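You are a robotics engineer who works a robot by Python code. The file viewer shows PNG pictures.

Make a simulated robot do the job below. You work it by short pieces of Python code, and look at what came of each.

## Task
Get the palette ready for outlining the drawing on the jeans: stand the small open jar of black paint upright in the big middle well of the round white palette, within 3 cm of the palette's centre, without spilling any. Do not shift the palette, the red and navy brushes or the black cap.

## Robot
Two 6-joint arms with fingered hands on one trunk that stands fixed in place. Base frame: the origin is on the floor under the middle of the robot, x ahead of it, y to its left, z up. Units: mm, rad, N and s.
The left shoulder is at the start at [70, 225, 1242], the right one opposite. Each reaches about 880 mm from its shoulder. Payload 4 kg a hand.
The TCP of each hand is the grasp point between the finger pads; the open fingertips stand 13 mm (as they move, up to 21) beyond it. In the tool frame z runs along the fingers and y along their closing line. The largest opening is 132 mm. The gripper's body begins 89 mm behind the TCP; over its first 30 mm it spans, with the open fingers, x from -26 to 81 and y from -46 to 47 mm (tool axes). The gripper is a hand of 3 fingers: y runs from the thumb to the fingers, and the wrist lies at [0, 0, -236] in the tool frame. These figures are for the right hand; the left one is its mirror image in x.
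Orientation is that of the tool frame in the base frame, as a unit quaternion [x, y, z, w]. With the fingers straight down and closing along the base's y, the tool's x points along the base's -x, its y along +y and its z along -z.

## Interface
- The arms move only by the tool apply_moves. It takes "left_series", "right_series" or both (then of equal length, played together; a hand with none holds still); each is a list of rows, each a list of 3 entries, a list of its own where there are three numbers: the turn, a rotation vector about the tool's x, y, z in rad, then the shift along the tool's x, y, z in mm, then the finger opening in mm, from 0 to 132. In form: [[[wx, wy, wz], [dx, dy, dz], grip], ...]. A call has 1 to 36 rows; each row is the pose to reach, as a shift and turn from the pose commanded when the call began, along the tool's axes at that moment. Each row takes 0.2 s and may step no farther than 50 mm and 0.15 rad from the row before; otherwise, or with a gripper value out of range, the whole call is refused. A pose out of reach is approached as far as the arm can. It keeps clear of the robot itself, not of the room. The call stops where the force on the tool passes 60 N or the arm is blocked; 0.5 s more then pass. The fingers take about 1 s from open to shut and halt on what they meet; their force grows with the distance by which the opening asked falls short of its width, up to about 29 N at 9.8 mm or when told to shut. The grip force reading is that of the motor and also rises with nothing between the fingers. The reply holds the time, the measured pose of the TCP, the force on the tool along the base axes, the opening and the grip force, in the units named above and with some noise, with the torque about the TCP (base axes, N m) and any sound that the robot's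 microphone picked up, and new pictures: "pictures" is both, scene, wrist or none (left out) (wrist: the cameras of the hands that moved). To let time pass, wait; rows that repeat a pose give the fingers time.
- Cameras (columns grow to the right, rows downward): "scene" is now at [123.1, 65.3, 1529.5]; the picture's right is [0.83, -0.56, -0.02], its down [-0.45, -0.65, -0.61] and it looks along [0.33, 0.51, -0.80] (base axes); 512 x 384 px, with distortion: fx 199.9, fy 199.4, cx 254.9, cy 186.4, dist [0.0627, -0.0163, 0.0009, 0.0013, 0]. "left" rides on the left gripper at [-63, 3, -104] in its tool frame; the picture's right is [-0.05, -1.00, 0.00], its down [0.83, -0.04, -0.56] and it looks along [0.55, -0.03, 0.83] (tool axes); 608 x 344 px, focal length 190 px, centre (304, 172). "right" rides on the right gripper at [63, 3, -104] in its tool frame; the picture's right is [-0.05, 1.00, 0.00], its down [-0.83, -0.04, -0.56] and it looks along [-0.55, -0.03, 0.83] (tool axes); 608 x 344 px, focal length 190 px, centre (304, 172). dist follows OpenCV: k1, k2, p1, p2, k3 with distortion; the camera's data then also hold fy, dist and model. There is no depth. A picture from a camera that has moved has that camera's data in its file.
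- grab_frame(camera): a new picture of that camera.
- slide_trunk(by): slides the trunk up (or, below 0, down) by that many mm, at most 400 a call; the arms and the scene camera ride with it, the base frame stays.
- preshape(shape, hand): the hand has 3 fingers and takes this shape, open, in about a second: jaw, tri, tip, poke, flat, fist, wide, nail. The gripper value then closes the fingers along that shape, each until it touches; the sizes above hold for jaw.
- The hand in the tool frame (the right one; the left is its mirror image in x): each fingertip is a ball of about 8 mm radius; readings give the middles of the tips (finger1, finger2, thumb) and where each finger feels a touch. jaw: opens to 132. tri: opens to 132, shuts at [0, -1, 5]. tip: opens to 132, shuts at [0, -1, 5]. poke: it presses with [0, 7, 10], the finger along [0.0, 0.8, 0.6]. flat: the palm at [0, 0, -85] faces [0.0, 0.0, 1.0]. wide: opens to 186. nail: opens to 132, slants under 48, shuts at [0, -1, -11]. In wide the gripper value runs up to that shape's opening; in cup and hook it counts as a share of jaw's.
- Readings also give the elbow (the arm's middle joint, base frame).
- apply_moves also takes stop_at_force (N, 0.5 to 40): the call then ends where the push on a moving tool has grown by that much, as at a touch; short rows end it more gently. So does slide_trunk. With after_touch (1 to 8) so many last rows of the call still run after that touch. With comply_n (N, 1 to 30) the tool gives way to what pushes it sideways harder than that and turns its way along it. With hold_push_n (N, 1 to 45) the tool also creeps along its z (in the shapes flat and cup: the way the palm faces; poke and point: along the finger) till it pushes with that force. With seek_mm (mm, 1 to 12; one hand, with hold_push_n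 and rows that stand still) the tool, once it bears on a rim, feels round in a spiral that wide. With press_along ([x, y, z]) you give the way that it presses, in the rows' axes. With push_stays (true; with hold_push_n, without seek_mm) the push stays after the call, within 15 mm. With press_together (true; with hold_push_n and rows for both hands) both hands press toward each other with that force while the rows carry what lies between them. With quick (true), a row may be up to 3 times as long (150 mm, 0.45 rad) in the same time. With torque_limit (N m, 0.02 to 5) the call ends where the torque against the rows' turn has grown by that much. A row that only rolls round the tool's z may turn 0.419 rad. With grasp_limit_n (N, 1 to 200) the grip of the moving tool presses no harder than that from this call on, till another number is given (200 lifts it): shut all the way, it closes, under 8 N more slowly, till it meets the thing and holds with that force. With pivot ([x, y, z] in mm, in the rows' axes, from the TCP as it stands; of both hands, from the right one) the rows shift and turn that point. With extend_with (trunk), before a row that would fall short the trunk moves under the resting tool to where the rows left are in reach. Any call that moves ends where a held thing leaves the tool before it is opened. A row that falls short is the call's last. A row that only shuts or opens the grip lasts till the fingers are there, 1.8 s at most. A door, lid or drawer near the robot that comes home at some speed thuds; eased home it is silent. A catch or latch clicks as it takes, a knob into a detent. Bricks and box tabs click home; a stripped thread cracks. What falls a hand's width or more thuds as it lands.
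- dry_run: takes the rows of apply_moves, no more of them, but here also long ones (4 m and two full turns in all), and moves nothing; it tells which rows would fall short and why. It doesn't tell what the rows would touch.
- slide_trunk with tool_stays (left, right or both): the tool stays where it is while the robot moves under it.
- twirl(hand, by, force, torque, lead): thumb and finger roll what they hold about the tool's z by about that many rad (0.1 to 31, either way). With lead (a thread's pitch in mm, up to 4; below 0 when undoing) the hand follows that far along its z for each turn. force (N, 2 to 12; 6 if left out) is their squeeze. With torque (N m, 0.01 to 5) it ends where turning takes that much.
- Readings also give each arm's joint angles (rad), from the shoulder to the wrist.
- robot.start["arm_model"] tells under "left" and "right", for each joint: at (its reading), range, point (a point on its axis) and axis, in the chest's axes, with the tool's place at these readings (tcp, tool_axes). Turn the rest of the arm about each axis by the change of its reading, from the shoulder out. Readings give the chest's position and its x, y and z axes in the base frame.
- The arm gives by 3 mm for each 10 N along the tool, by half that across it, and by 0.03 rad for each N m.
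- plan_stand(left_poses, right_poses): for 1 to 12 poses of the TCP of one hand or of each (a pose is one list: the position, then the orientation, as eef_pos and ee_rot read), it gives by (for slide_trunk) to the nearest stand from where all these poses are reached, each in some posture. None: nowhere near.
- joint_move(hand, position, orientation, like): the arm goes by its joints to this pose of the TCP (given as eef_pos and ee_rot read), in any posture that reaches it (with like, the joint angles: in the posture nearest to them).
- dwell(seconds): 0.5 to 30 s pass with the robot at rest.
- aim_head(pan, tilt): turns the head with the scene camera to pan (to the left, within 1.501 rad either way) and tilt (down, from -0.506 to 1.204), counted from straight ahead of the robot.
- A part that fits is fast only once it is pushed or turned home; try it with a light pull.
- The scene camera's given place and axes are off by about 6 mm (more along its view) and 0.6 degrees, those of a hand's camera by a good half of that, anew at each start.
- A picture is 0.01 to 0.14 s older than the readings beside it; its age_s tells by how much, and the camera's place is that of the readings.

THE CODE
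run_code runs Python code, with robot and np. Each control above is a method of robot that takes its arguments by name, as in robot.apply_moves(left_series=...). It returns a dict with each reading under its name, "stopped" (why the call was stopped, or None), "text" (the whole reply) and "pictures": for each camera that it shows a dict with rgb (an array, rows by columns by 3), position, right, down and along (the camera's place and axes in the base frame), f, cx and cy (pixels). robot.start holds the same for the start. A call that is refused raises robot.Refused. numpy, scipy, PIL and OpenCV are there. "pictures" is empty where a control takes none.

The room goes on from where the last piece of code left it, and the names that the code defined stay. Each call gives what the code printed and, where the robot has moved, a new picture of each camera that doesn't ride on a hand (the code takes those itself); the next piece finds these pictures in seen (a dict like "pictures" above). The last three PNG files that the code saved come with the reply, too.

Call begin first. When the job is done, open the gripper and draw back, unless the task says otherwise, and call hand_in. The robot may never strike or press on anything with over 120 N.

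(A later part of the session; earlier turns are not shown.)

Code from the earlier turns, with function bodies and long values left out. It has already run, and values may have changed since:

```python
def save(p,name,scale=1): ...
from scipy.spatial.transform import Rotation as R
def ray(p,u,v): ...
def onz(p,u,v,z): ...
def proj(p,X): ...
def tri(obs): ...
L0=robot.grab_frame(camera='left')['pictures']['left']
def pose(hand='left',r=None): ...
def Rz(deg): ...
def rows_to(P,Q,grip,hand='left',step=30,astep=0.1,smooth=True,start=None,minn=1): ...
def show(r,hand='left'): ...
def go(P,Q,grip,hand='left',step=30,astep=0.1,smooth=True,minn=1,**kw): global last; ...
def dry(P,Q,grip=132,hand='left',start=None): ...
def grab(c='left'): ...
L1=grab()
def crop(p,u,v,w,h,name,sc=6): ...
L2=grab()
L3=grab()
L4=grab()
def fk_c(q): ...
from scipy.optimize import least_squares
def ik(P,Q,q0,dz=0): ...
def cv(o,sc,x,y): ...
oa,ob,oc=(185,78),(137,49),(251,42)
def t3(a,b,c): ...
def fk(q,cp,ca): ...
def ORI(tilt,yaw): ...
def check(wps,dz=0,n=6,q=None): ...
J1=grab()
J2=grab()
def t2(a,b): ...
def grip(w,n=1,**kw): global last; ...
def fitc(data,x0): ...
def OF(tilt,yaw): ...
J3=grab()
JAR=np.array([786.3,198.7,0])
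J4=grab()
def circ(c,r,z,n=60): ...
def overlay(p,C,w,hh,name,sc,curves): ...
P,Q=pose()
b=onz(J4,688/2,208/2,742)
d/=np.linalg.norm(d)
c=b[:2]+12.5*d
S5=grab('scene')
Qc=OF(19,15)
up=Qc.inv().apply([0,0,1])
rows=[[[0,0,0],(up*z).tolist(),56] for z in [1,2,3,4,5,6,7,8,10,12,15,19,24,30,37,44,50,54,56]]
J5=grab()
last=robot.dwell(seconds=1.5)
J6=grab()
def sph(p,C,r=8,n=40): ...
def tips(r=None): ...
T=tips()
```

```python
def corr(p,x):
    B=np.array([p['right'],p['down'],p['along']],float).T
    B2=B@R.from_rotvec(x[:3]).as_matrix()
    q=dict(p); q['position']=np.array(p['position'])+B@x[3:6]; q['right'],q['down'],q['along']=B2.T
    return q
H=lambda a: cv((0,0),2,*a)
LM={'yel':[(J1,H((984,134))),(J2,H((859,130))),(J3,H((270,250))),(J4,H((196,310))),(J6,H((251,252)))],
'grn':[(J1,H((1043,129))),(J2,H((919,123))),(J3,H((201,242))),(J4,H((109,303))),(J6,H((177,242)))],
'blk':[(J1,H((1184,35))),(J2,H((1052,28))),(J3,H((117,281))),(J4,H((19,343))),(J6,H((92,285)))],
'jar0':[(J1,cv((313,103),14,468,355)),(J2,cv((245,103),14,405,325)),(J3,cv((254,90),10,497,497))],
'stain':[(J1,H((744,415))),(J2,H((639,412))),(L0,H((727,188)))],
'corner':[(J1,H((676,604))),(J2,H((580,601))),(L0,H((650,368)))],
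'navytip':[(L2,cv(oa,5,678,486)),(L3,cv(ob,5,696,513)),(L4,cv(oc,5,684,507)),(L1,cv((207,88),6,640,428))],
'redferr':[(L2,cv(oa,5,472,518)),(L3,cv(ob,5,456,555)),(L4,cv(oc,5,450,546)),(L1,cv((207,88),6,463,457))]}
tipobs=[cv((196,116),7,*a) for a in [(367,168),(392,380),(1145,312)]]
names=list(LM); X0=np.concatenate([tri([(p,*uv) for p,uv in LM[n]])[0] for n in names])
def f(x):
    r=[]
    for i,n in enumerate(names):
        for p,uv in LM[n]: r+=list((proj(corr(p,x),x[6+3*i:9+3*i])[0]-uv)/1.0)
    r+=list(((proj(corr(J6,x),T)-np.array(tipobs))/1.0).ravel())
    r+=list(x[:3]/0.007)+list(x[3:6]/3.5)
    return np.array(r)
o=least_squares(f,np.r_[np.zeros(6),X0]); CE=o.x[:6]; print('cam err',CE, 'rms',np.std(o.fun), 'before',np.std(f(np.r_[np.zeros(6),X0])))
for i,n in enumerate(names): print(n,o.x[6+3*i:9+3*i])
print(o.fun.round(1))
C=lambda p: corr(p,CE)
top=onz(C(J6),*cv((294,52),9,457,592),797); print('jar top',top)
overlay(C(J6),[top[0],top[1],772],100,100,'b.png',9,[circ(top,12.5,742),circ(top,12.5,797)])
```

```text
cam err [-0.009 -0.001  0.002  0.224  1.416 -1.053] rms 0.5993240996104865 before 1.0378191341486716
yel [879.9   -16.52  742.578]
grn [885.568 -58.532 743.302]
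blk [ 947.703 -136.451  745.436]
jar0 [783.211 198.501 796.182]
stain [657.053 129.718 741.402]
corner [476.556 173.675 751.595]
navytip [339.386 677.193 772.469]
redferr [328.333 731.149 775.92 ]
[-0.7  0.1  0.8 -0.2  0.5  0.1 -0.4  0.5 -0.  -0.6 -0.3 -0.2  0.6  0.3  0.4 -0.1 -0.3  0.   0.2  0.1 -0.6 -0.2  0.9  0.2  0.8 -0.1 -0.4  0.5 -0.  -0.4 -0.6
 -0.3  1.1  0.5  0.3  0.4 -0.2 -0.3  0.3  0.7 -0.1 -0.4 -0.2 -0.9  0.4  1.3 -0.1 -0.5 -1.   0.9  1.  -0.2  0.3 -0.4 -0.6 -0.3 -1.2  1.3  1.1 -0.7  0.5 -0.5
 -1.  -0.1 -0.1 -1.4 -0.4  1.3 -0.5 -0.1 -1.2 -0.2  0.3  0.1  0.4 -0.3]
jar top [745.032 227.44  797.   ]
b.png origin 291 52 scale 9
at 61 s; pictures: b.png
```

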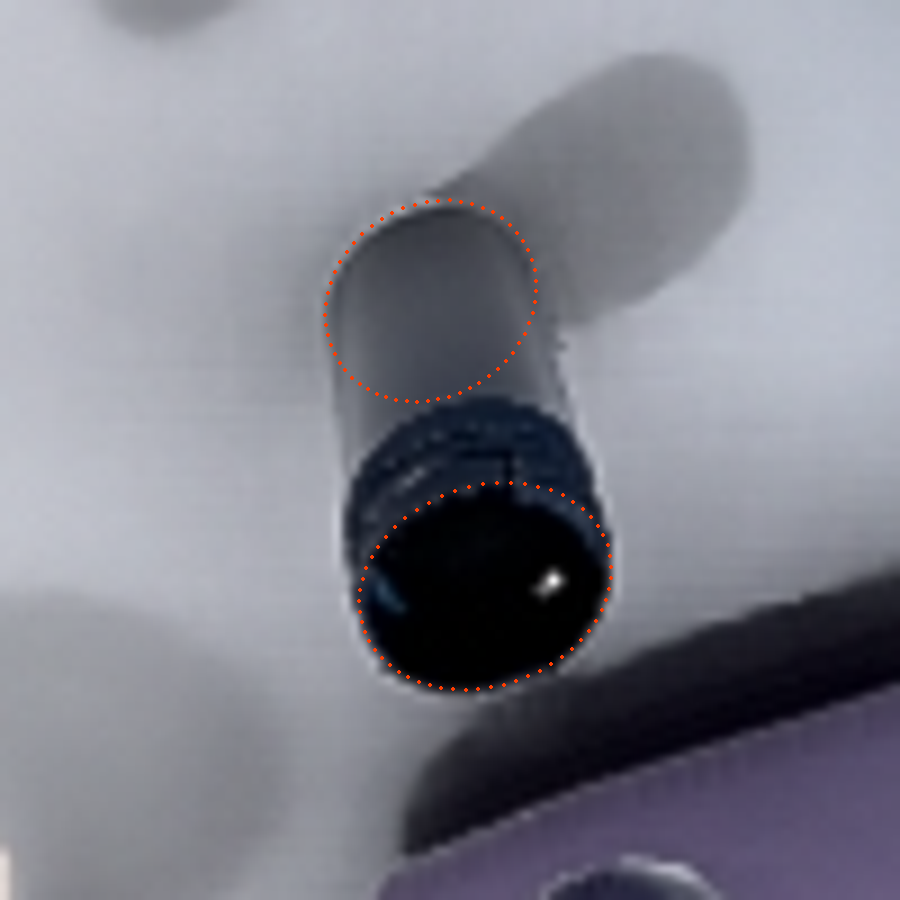

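```python
JAR=np.array([745,227.4,0]); TILT=10; YAW=15
QG=OF(TILT,YAW)
def tcp_for(c,z,Q):  # TCP such that the tips' middle lies on the axis at height z
    return np.array([c[0],c[1],z])-Q.apply([0,0,4.7])
go(tcp_for(JAR,860,QG),QG,60,step=15,astep=0.05)
go(tcp_for(JAR,822,QG),QG,60,step=10,stop_at_force=3); last=robot.dwell(seconds=1); show(last)
J7=grab(); save(J7,'a.png',2); T=tips()
overlay(C(J7),[JAR[0],JAR[1],790],160,130,'b.png',7,[circ(JAR,12.5,742),circ(JAR,12.5,797)]+[sph(C(J7),t) for t in T])
```

```text
t 62.8 stopped None pos [744.2, 227.7, 863.7] rot [0.988, 0.129, 0.085, -0.012] F [0.2, 0.1, -0.2] T [0.0, -0.01, -0.01] w 59.2 gf 0.0
t 64.8 stopped None pos [743.6, 225.0, 827.1] rot [0.988, 0.129, 0.085, -0.012] F [-0.6, -1.0, 0.3] T [0.0, 0.01, 0.0] w 59.2 gf 0.1
t 65.8 stopped None pos [743.8, 225.0, 827.5] rot [0.988, 0.129, 0.086, -0.012] F [0.1, 0.5, 0.2] T [-0.01, -0.01, -0.02] w 59.2 gf 0.1
b.png origin 226 64 scale 7
at 66 s; pictures: scene, a.png, b.png
```

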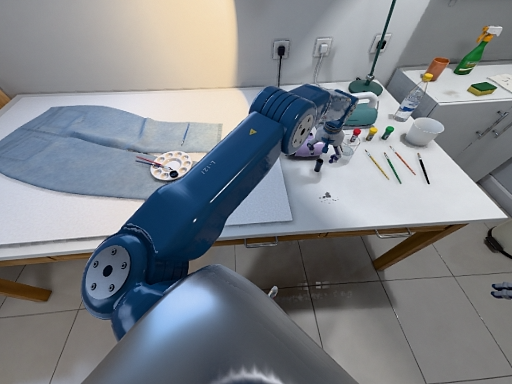

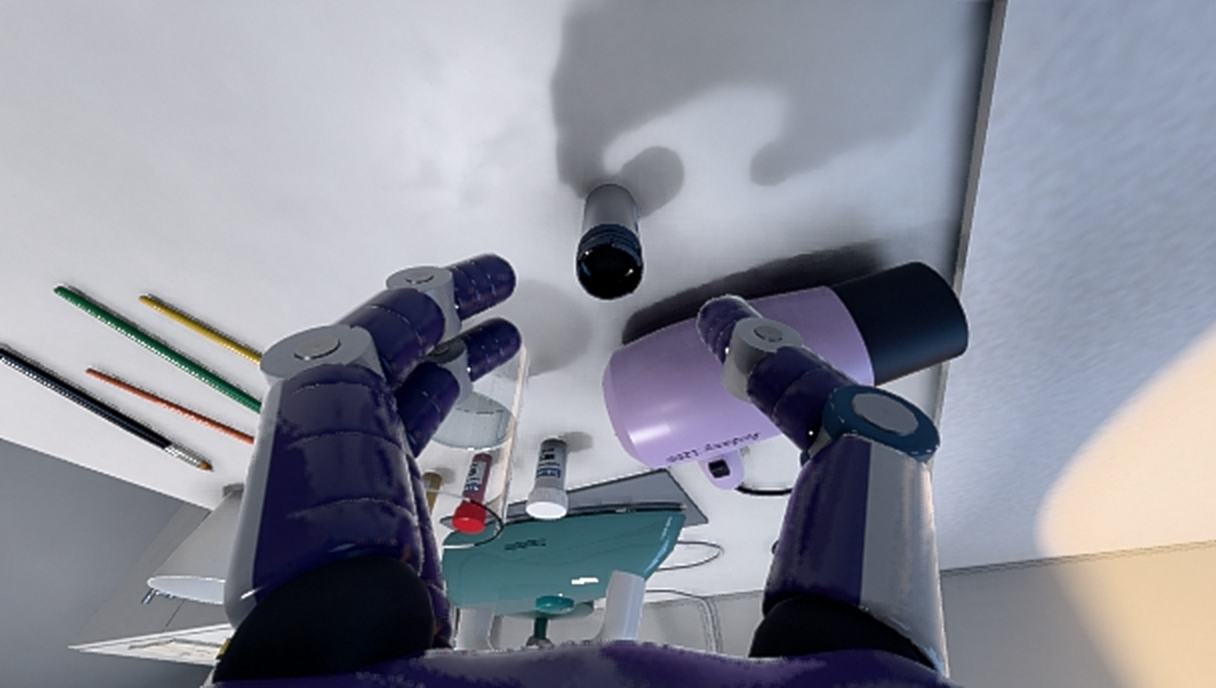

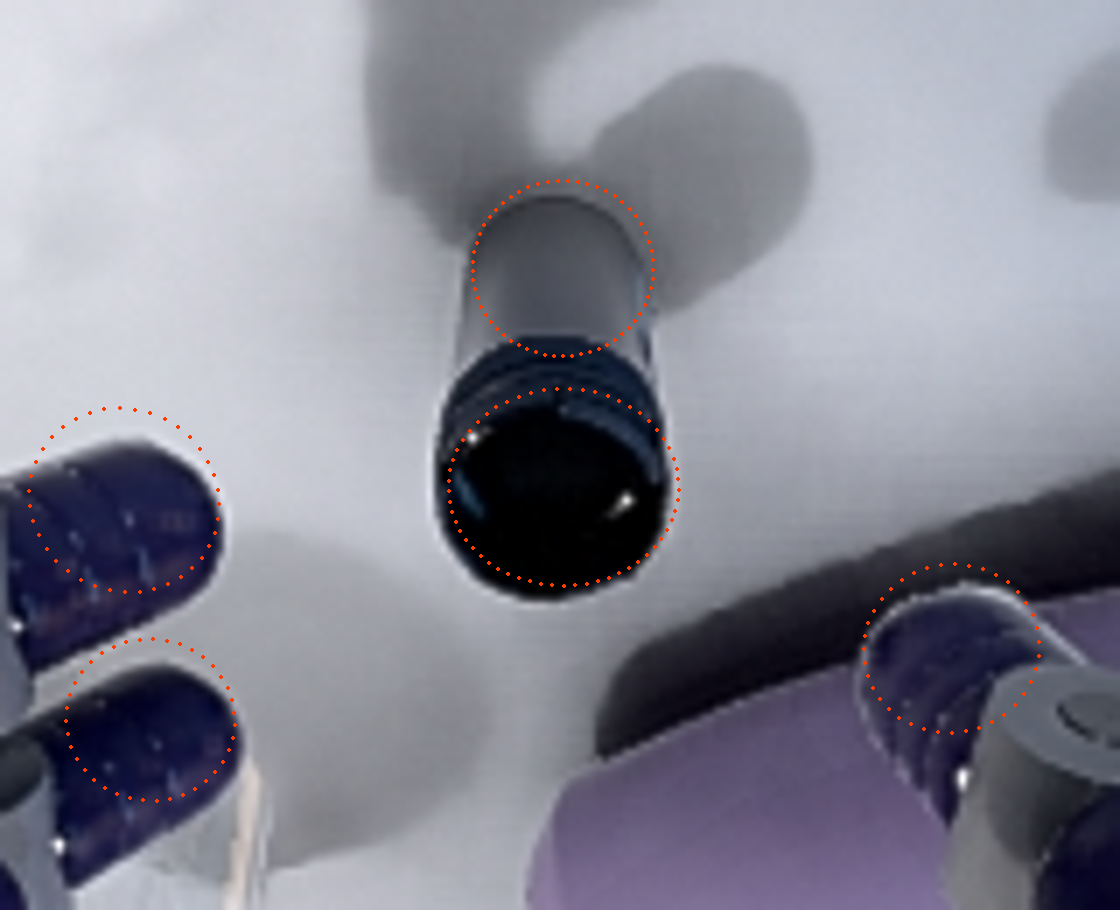

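```python
for i in range(4):
    r_=robot.grab_frame(camera='left'); p=r_['pictures']['left']
    if i==0: print(r_.keys())
    l=robot.dwell(seconds=0.5)
    P,Q=pose('left',l)
    print(P,Q.inv().apply(p['position']-P),Q.inv().apply(p['down']),Q.inv().apply(p['right']),l['left_fingertips'])
P,Q=pose(); print(Q.inv().apply(J7['position']-P),Q.inv().apply(J7['down']))
P6=np.array([741.7,187.8,862.9]);Q6=R.from_quat([0.978,0.128,0.161,-0.024]); print(Q6.inv().apply(J6['position']-P6),Q6.inv().apply(J6['down']))
```

```text
dict_keys(['stopped', 'text', 'taken', 'pictures'])
[743.8 224.9 827.4] [ -61.814    2.79  -104.167] [ 0.829 -0.043 -0.557] [-0.052 -0.999 -0.001] [[-11.7, 37.6, 4.7], [11.9, 38.3, 5.5], [-0.3, -38.8, 5.0]]
[743.8 225.  827.4] [ -61.839    2.887 -104.171] [ 0.829 -0.043 -0.557] [-0.052 -0.999 -0.001] [[-11.7, 37.6, 4.7], [11.9, 38.3, 5.5], [-0.3, -38.8, 5.0]]
[743.8 224.9 827.4] [ -61.814    2.79  -104.167] [ 0.83  -0.043 -0.557] [-0.052 -0.999 -0.001] [[-11.7, 37.6, 4.7], [11.9, 38.3, 5.5], [-0.3, -38.8, 5.0]]
[743.8 224.9 827.4] [ -61.814    2.79  -104.167] [ 0.83  -0.043 -0.557] [-0.052 -0.999 -0.001] [[-11.7, 37.6, 4.7], [11.9, 38.3, 5.5], [-0.3, -38.8, 5.0]]
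[ -61.856    2.887 -104.073] [ 0.829 -0.043 -0.557]
[ -63.559    2.346 -102.044] [ 0.83  -0.041 -0.556]
at 68 s; pictures: scene
```

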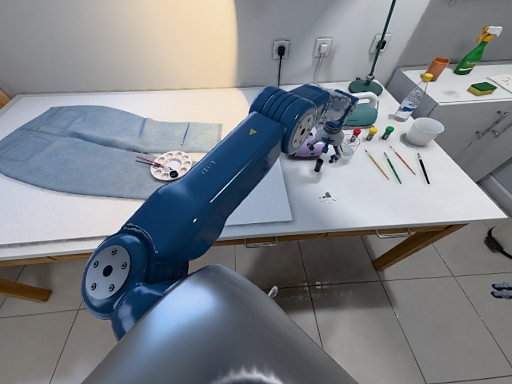

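```python
def N(p,r=None):
    P,Q=pose('left',r or last); q=dict(p); q['position']=P+Q.apply([-63,3,-104]); 
    return corr(q,np.array([-0.003,0,0,0,0.3,0]))
p=N(J7)
top=onz(p,*cv((226,64),7,553,499),796.5); print('top',top,'P',pose()[0])
overlay(p,[JAR[0],JAR[1],790],160,130,'a.png',7,[circ(top,12.5,742),circ(top,12.5,796.5)]+[sph(p,t) for t in tips()])
JAR=top.copy()
go(tcp_for(JAR,800,QG),QG,60,step=8,stop_at_force=2.5); last=robot.dwell(seconds=0.5); show(last)
J8=grab(); p=N(J8)
overlay(p,[JAR[0],JAR[1],780],160,130,'b.png',7,[circ(JAR,12.5,742),circ(JAR,12.5,796.5)]+[sph(p,t) for t in tips()])
```

```text
top [743.208 225.471 796.5  ] P [743.8 225.  827.5]
a.png origin 226 68 scale 7
t 69.5 stopped None pos [742.3, 225.5, 804.9] rot [0.987, 0.134, 0.086, -0.01] F [0.4, -0.2, -0.6] T [-0.01, -0.03, -0.04] w 59.2 gf 0.1
t 70.0 stopped None pos [743.9, 226.8, 805.0] rot [0.987, 0.134, 0.086, -0.01] F [-0.4, 0.2, 0.1] T [0.02, -0.01, 0.0] w 59.2 gf 0.0
b.png origin 222 74 scale 7
at 70 s; pictures: scene, a.png, b.png
```

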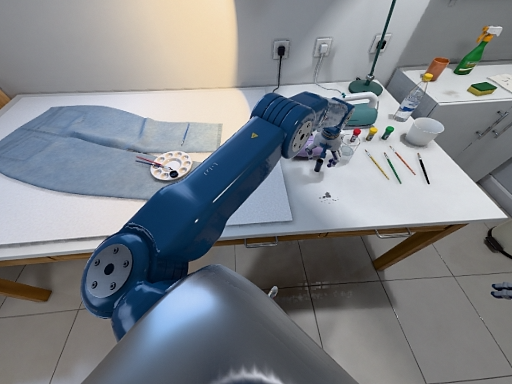

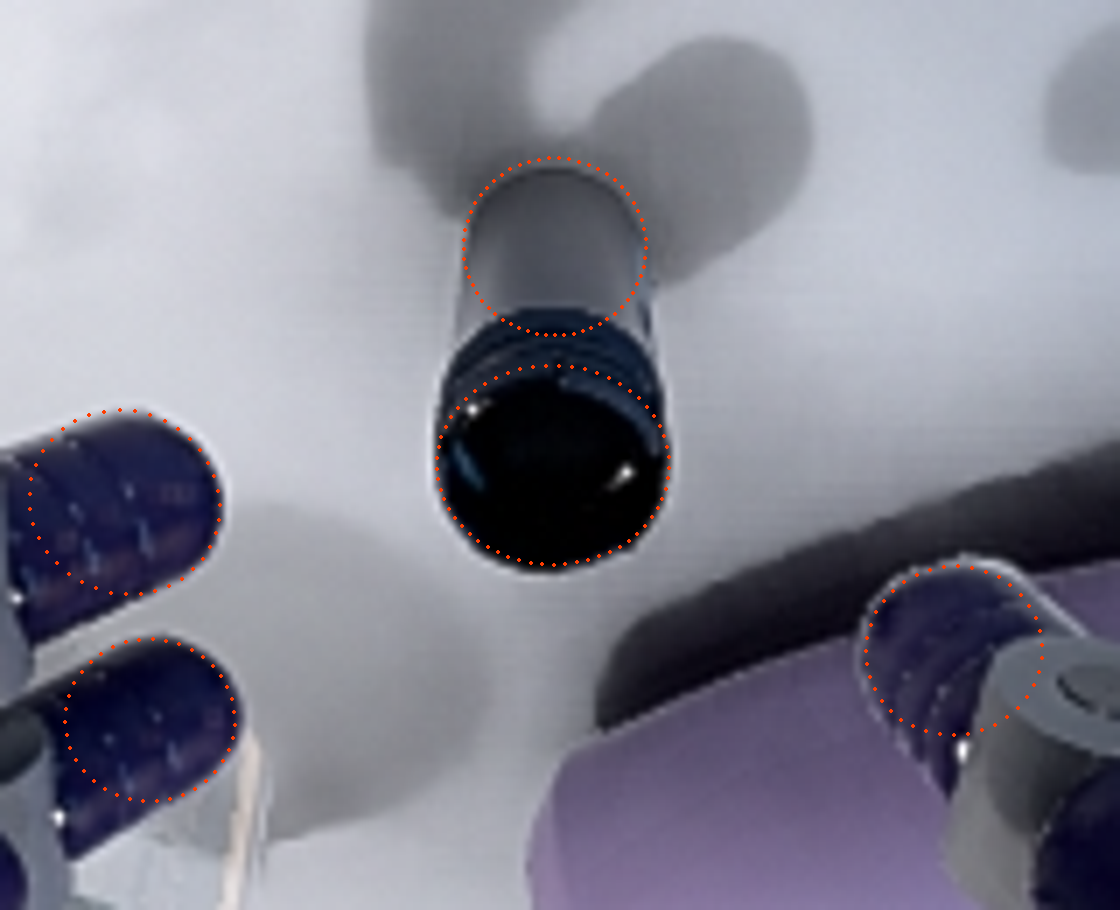

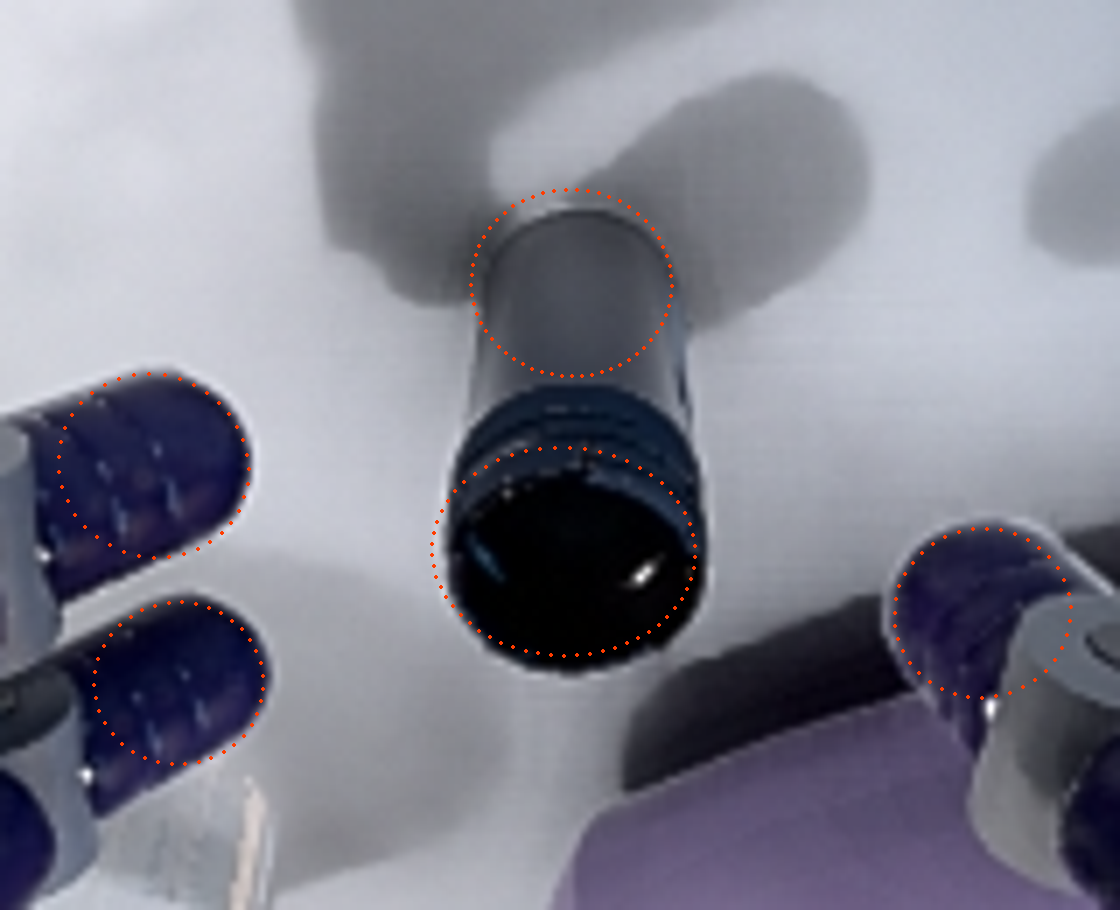

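```python
top=onz(p,*cv((222,74),7,578,566),796.5); print('top',top,'P',pose()[0]); JAR=top.copy()
Qn=pose()[1]
go(tcp_for(JAR,777,Qn),Qn,50,step=8,stop_at_force=2.5); last=robot.dwell(seconds=0.5); show(last)
J9=grab(); p=N(J9); print(tips())
overlay(p,[JAR[0],JAR[1],775],160,130,'b.png',7,[circ(JAR,12.5,742),circ(JAR,12.5,796.5)]+[sph(p,t) for t in tips()]); save(J9,'a.png',2)
```

```text
top [743.607 227.061 796.5  ] P [743.9 226.8 805. ]
t 71.7 stopped None pos [743.3, 227.0, 781.0] rot [0.987, 0.134, 0.086, -0.01] F [0.4, -0.1, 0.4] T [0.05, -0.01, -0.02] w 49.0 gf 0.0
t 72.2 stopped None pos [743.3, 227.3, 781.1] rot [0.987, 0.134, 0.086, -0.01] F [0.2, 0.6, -0.7] T [0.01, 0.0, -0.01] w 49.0 gf 0.2
[[741.424 192.21  774.181]
 [764.476 199.215 778.092]
 [735.051 260.594 777.492]]
b.png origin 224 92 scale 7
at 72 s; pictures: scene, b.png, a.png
```

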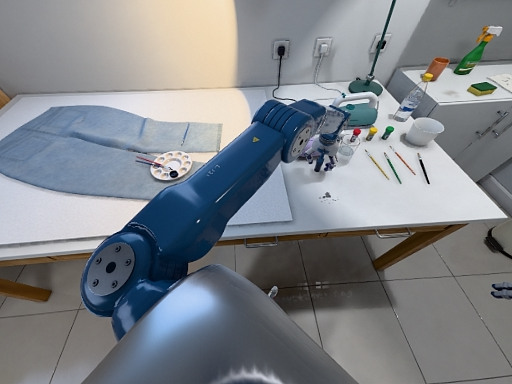

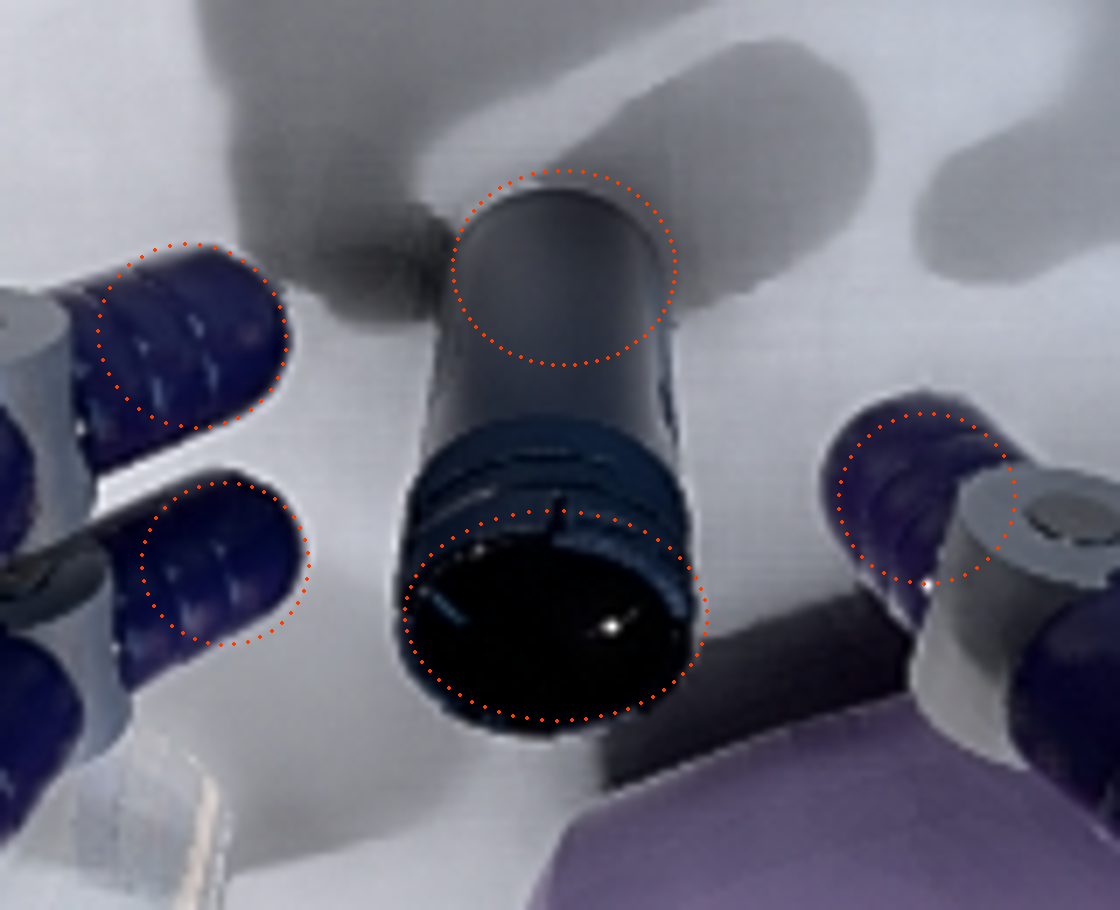

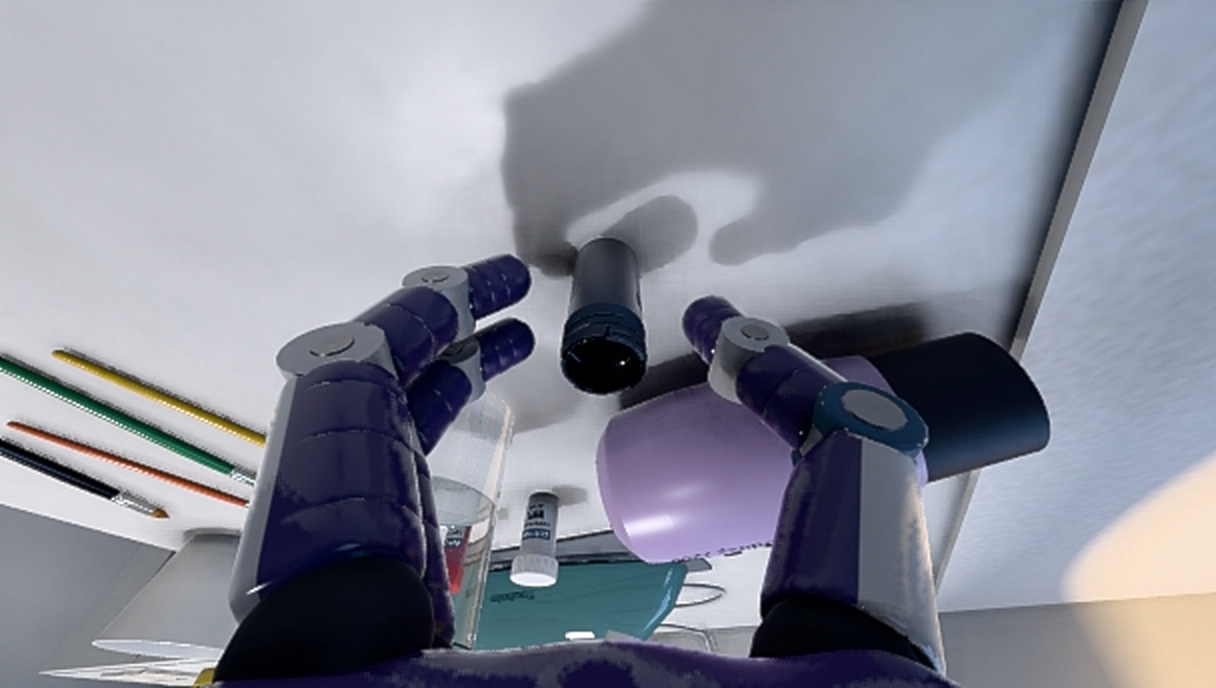

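```python
last=robot.apply_moves(left_series=[[[0,0,0],[1.2,0,0],w] for w in [44,39,35,32]],grasp_limit_n=6); show(last); print(last['left_fingertips'])
J10=grab()
last=robot.apply_moves(left_series=[[[0,0,0],[0,0,0],w] for w in [28,25,22,19,16,12,0,0,0]],grasp_limit_n=6); show(last); print(last['left_fingertips'])
last=robot.dwell(seconds=0.5); show(last); print(last['left_mean force'])
J11=grab(); p=N(J11); print(tips())
overlay(p,[JAR[0],JAR[1],775],160,130,'b.png',7,[circ(JAR,12.5,742),circ(JAR,12.5,796.5)])
overlay(N(J10),[JAR[0],JAR[1],775],160,130,'a.png',7,[circ(JAR,12.5,742),circ(JAR,12.5,796.5)])
```

```text
t 73.8 stopped None pos [743.0, 227.2, 780.3] rot [0.987, 0.134, 0.087, -0.01] F [-0.7, 0.5, -0.1] T [0.01, -0.01, -0.02] w 32.5 gf 0.1
[[-12.4, 24.3, 5.1], [11.6, 23.6, 5.1], [0.2, -23.3, 4.2]]
t 77.2 stopped None pos [742.4, 229.1, 780.6] rot [0.987, 0.134, 0.087, -0.01] F [0.5, 0.1, 0.9] T [-0.03, -0.02, -0.01] w 20.6 gf 6.4
left_touch [[-8.2, 10.9, 5.0], [7.5, 12.0, 4.3], [1.3, -9.7, 3.1]]
[[-11.7, 16.1, 4.7], [12.4, 17.7, 4.9], [0.3, -17.5, 2.8]]
t 77.7 stopped None pos [742.2, 229.0, 780.5] rot [0.987, 0.134, 0.087, -0.01] F [0.5, -0.2, 0.1] T [-0.01, 0.01, 0.01] w 20.6 gf 6.0
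left_touch [[-7.9, 10.8, 4.7], [6.7, 11.9, 4.0], [0.6, -9.9, 3.2]]
[-0.02, 0.02, 1.36]
[[736.18  210.609 773.889]
 [759.509 215.409 777.902]
 [738.298 246.067 777.733]]
b.png origin 220 93 scale 7
a.png origin 220 93 scale 7
at 78 s; pictures: scene, b.png, a.png
```

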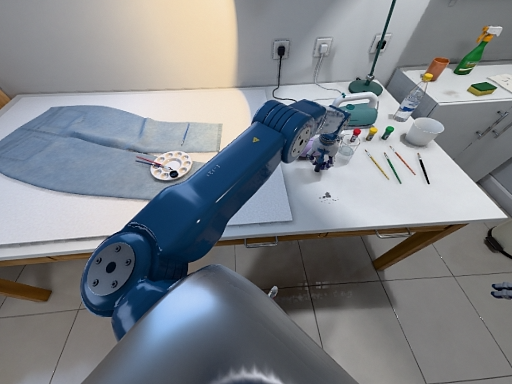

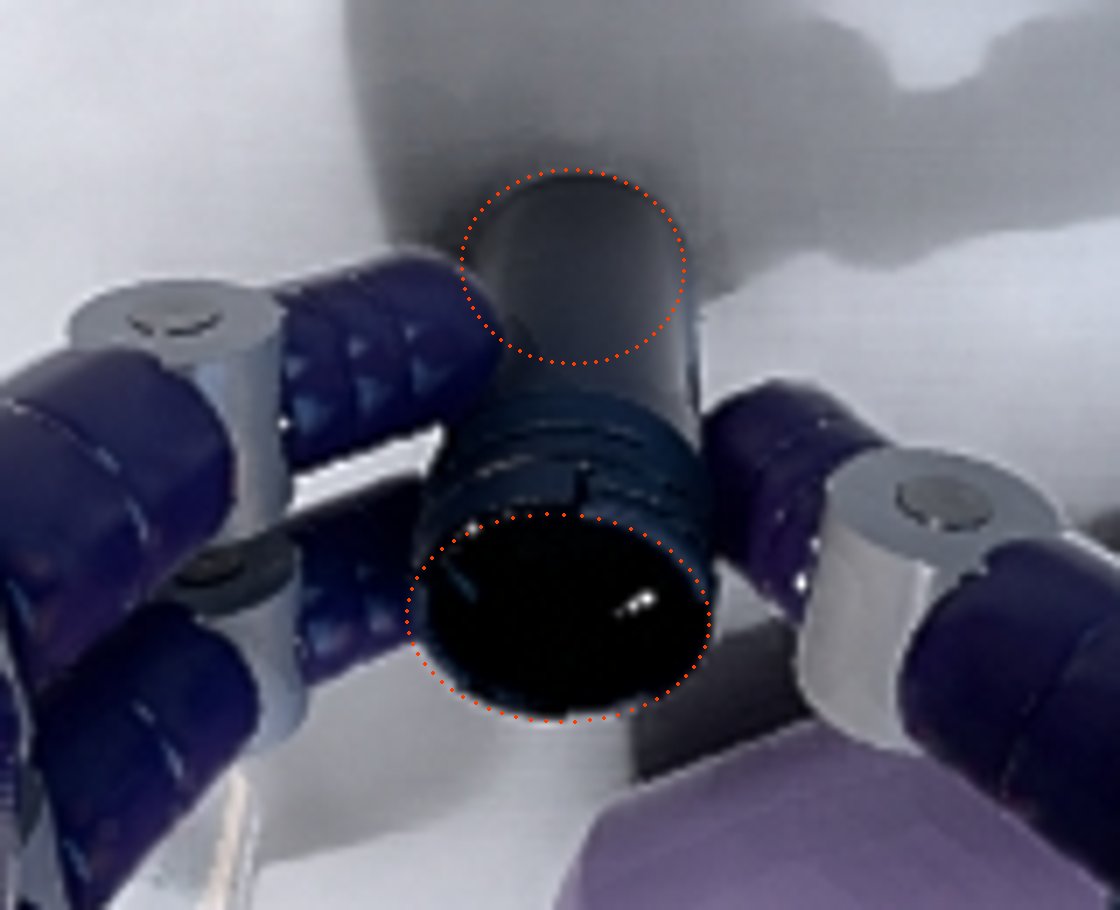

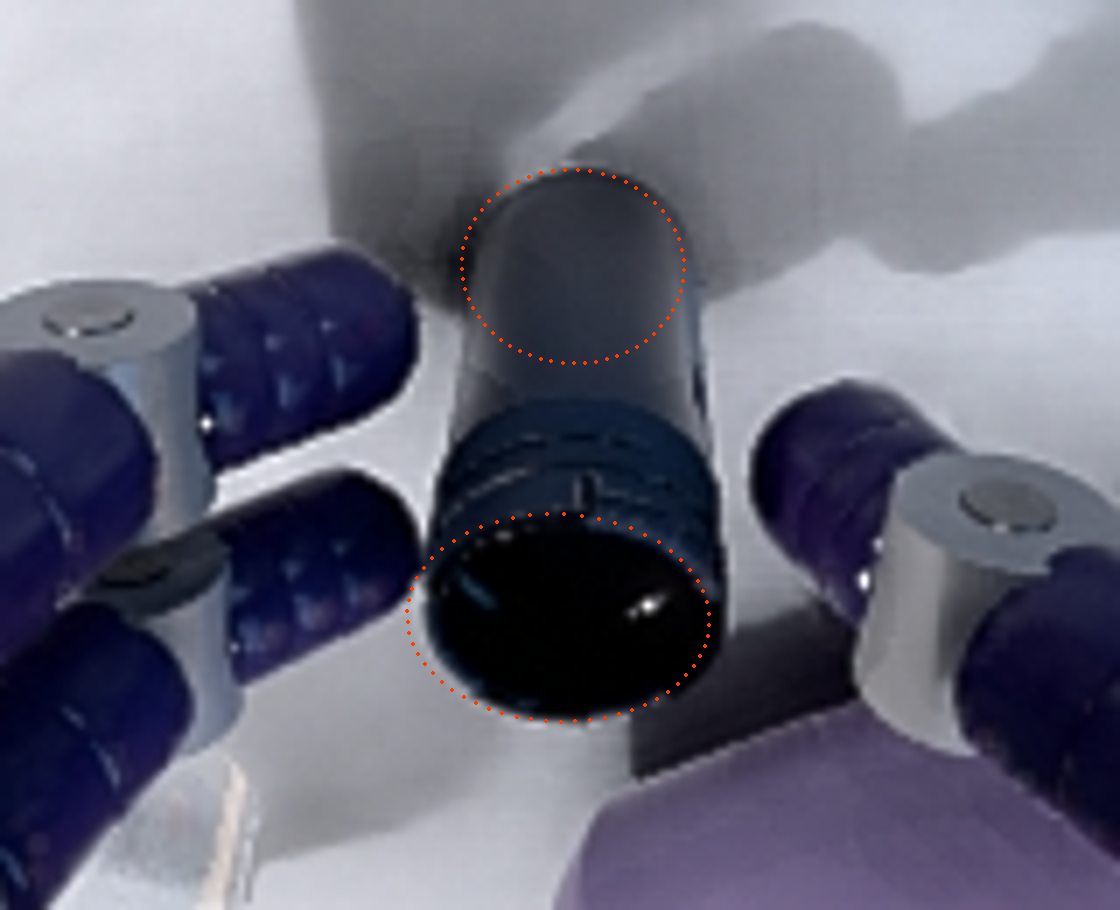

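```python
Pg,Qg=pose(); ZG=780.6
ax_t=Qg.inv().apply([0,0,1]); base_t=Qg.inv().apply(np.array([JAR[0],JAR[1]+0.8,742])-Pg); print(ax_t,base_t)
go(Pg+[0,0,25],Qg,0,step=4); last=robot.dwell(seconds=1); show(last); print(last['left_mean force'],last['left_fingertips'])
J12=grab()
def jarcurves(r=None):
    P,Q=pose('left',r or last); b=P+Q.apply(base_t); a=Q.apply(ax_t)
    u=np.cross(a,[1,0,0]);u/=np.linalg.norm(u);v=np.cross(a,u);t=np.linspace(0,2*np.pi,60)
    ring=12.5*(np.outer(np.cos(t),u)+np.outer(np.sin(t),v))
    return b,a,[b+ring,b+54.5*a+ring]
b,a,cu=jarcurves(); overlay(N(J12),b+33*a,160,130,'b.png',7,cu)
```

```text
[ 0.174  0.004 -0.985] [-5.68   1.335 38.098]
t 80.2 stopped None pos [742.6, 225.7, 806.3] rot [0.987, 0.134, 0.086, -0.01] F [-0.6, 0.3, -0.9] T [0.0, -0.02, -0.03] w 20.6 gf 6.3
left_touch [[-7.8, 10.7, 5.3], [6.7, 12.1, 3.8], [0.8, -9.8, 2.7]]
t 81.2 stopped None pos [742.8, 226.1, 806.1] rot [0.987, 0.134, 0.086, -0.01] F [0.1, -0.3, -0.5] T [0.01, 0.02, -0.01] w 20.6 gf 6.3
left_touch [[-7.9, 11.4, 5.3], [6.7, 12.4, 4.3], [1.1, -9.9, 3.2]]
[-0.18, -0.12, -0.36] [[-11.7, 16.1, 4.7], [12.4, 17.7, 4.9], [0.3, -17.5, 2.8]]
b.png origin 222 94 scale 7
at 81 s; pictures: scene, b.png
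```

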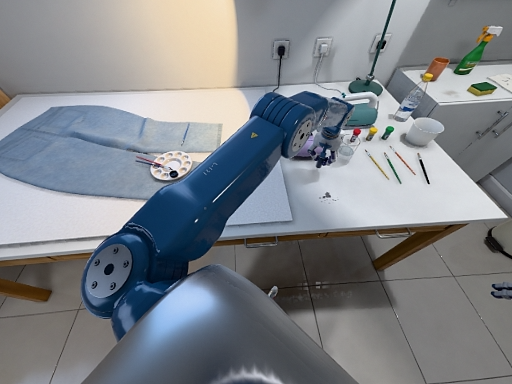

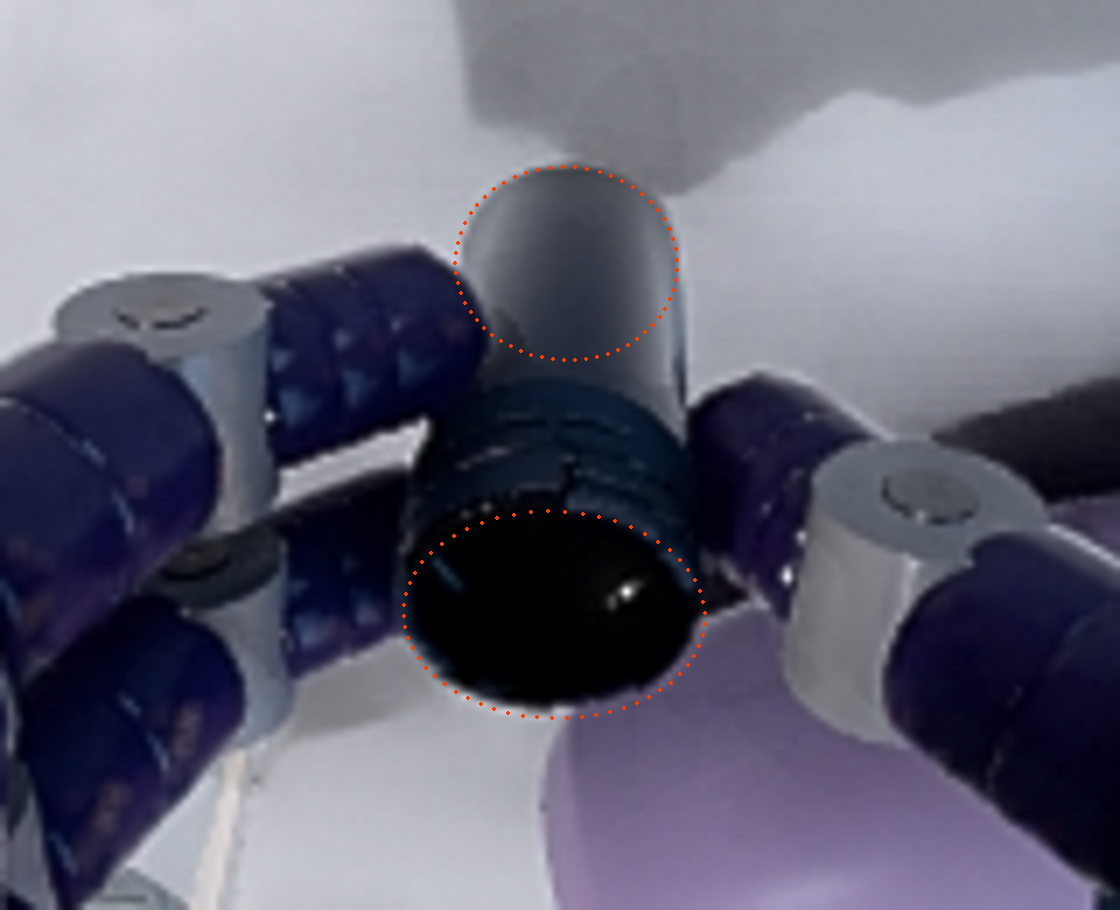

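```python
QJ=lambda yaw: Rz(yaw-15)*Qg
go([735,226,865],QJ(15),0,step=10)
go([610,340,870],QJ(55),0,step=15,astep=0.05)
last=robot.dwell(seconds=0.5); show(last)
for dz in [80,120]:
    print(dz); check([pose(),([500,520,870],QJ(115)),([400,680,865],QJ(160)),([364,711,855],QJ(160)),([364,711,800],QJ(160))],dz=dz,n=2)
J13=grab(); b,a,cu=jarcurves(); print(a); overlay(N(J13),b+33*a,160,130,'b.png',5,cu)
```

```text
t 84.0 stopped None pos [735.1, 227.8, 864.1] rot [0.987, 0.132, 0.09, -0.01] F [-0.6, -0.3, -0.1] T [0.0, 0.02, -0.05] w 20.6 gf 5.9
left_touch [[-7.2, 11.7, 4.9], [7.4, 11.7, 3.3], [0.0, -10.4, 3.1]]
t 89.4 stopped None pos [609.3, 337.6, 869.6] rot [0.882, 0.464, 0.08, -0.037] F [0.0, -0.2, -0.3] T [-0.02, 0.02, 0.0] w 20.5 gf 6.2
left_touch [[-8.6, 10.8, 4.7], [7.2, 12.6, 3.6], [1.3, -10.3, 2.9]]
t 89.9 stopped None pos [609.6, 337.6, 869.4] rot [0.882, 0.464, 0.08, -0.037] F [0.4, 0.3, -0.9] T [-0.05, -0.04, -0.01] w 20.5 gf 5.9
left_touch [[-7.5, 11.1, 5.0], [6.5, 12.5, 4.1], [0.6, -9.7, 2.5]]
80
[555. 429. 870.] [ 2.286  0.486  0.     1.578 -0.766 -0.689  0.14 ] 0.0 74.4
[500. 520. 870.] [ 2.358  0.781  0.     1.527 -0.963 -0.877  0.543] 0.0 71.2
[450. 600. 868.] [ 2.431  1.031  0.     1.404 -1.081 -1.046  0.749] 0.0 58.8
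[400. 680. 865.] [ 2.439  1.191  0.     1.167 -1.069 -1.175  0.855] 0.0 42.1
[382. 696. 860.] [ 2.491  1.264  0.     1.153 -1.148 -1.204  0.832] 0.0 35.2
[364. 711. 855.] [ 2.555  1.341  0.     1.131 -1.233 -1.24   0.804] 0.0 27.1
[364. 711. 828.] [ 2.374  1.275  0.     1.099 -1.081 -1.117  0.763] 0.0 32.5
[364. 711. 800.] [ 2.196  1.209  0.     1.057 -0.916 -1.011  0.706] 0.0 36.1
120
[555. 429. 870.] [ 2.183  0.471  0.     1.547 -0.761 -0.613  0.152] 0.0 68.5
[500. 520. 870.] [ 2.241  0.755  0.     1.495 -0.928 -0.781  0.538] 0.0 67.4
[450. 600. 868.] [ 2.288  0.99   0.     1.37  -1.006 -0.928  0.724] 0.0 58.2
[400. 680. 865.] [ 2.255  1.137  0.     1.126 -0.928 -1.047  0.806] 0.0 44.0
[382. 696. 860.] [ 2.278  1.195  0.     1.109 -0.976 -1.058  0.777] 0.0 39.1
[364. 711. 855.] [ 2.299  1.25   0.     1.084 -1.016 -1.069  0.742] 0.0 34.1
[364. 711. 828.] [ 2.122  1.183  0.     1.037 -0.843 -0.97   0.677] 0.0 37.1
[364. 711. 800.] [ 1.95   1.118  0.     0.977 -0.656 -0.895  0.596] 0.0 38.7
[-0.005  0.002  1.   ]
b.png origin 222 93 scale 5
at 90 s; pictures: scene, b.png
```

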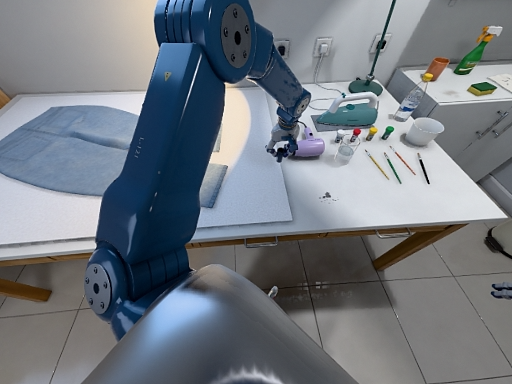

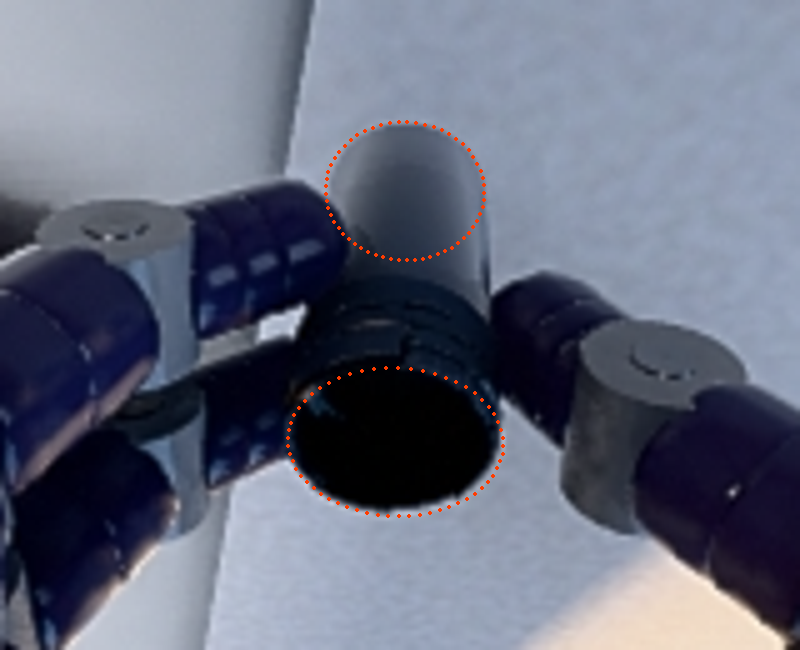

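```python
last=robot.slide_trunk(by=120,tool_stays='left'); show(last)
dry([500,520,870],QJ(115),0)
go([500,520,870],QJ(115),0,step=15,astep=0.05)
dry([400,690,860],QJ(160),0)
go([400,690,860],QJ(160),0,step=15,astep=0.05)
last=robot.dwell(seconds=1); show(last); print(last['left_joint angles'])
J14=grab(); save(J14,'a.png',2); b,a,cu=jarcurves(); print(b,a)
PC=np.array([355,709,0.])
overlay(N(J14),[360,709,790],240,190,'b.png',5,cu+[circ(PC,30,761),circ(PC,82,769,120)])
```

```text
t 92.4 stopped None pos [609.1, 337.8, 869.1] rot [0.882, 0.464, 0.079, -0.036] F [0.8, 0.0, -0.3] T [0.01, 0.0, 0.04] w 20.5 gf 6.0
left_touch [[-8.6, 10.5, 5.8], [7.6, 11.8, 3.9], [0.6, -9.4, 3.0]]
every row is in reach
left fingertips at the last pose, as now bent (base frame): [[521.0, 518.0, 865.0], [512.0, 540.0, 869.0], [486.0, 514.0, 869.0]]
t 99.1 stopped None pos [501.4, 522.2, 871.6] rot [0.534, 0.841, 0.046, -0.074] F [0.2, -0.2, 0.0] T [0.02, 0.01, 0.04] w 20.6 gf 6.4
left_touch [[-8.8, 11.2, 4.6], [6.8, 12.4, 4.1], [1.2, -9.9, 3.5]]
every row is in reach
left fingertips at the last pose, as now bent (base frame): [[415.0, 700.0, 855.0], [393.0, 708.0, 858.0], [393.0, 673.0, 858.0]]
t 104.2 stopped None pos [400.6, 688.2, 861.1] rot [0.167, 0.982, 0.018, -0.086] F [-0.9, 0.5, -0.3] T [-0.02, 0.0, 0.02] w 20.3 gf 5.8
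left_touch [[-8.2, 10.9, 4.2], [7.6, 11.6, 4.0], [0.4, -10.3, 2.9]]
t 105.2 stopped None pos [400.5, 688.3, 861.3] rot [0.167, 0.982, 0.018, -0.086] F [0.4, 0.7, 0.0] T [0.01, 0.02, 0.01] w 20.1 gf 5.6
left_touch [[-8.0, 10.9, 4.6], [7.2, 11.4, 3.6], [0.9, -9.9, 3.6]]
[2.224, 1.134, 0.0, 1.096, -0.899, -1.04, 0.777]
[400.015 690.156 822.805] [-0.001 -0.003  1.   ]
b.png origin 177 55 scale 5
at 105 s; pictures: scene, a.png, b.png
```

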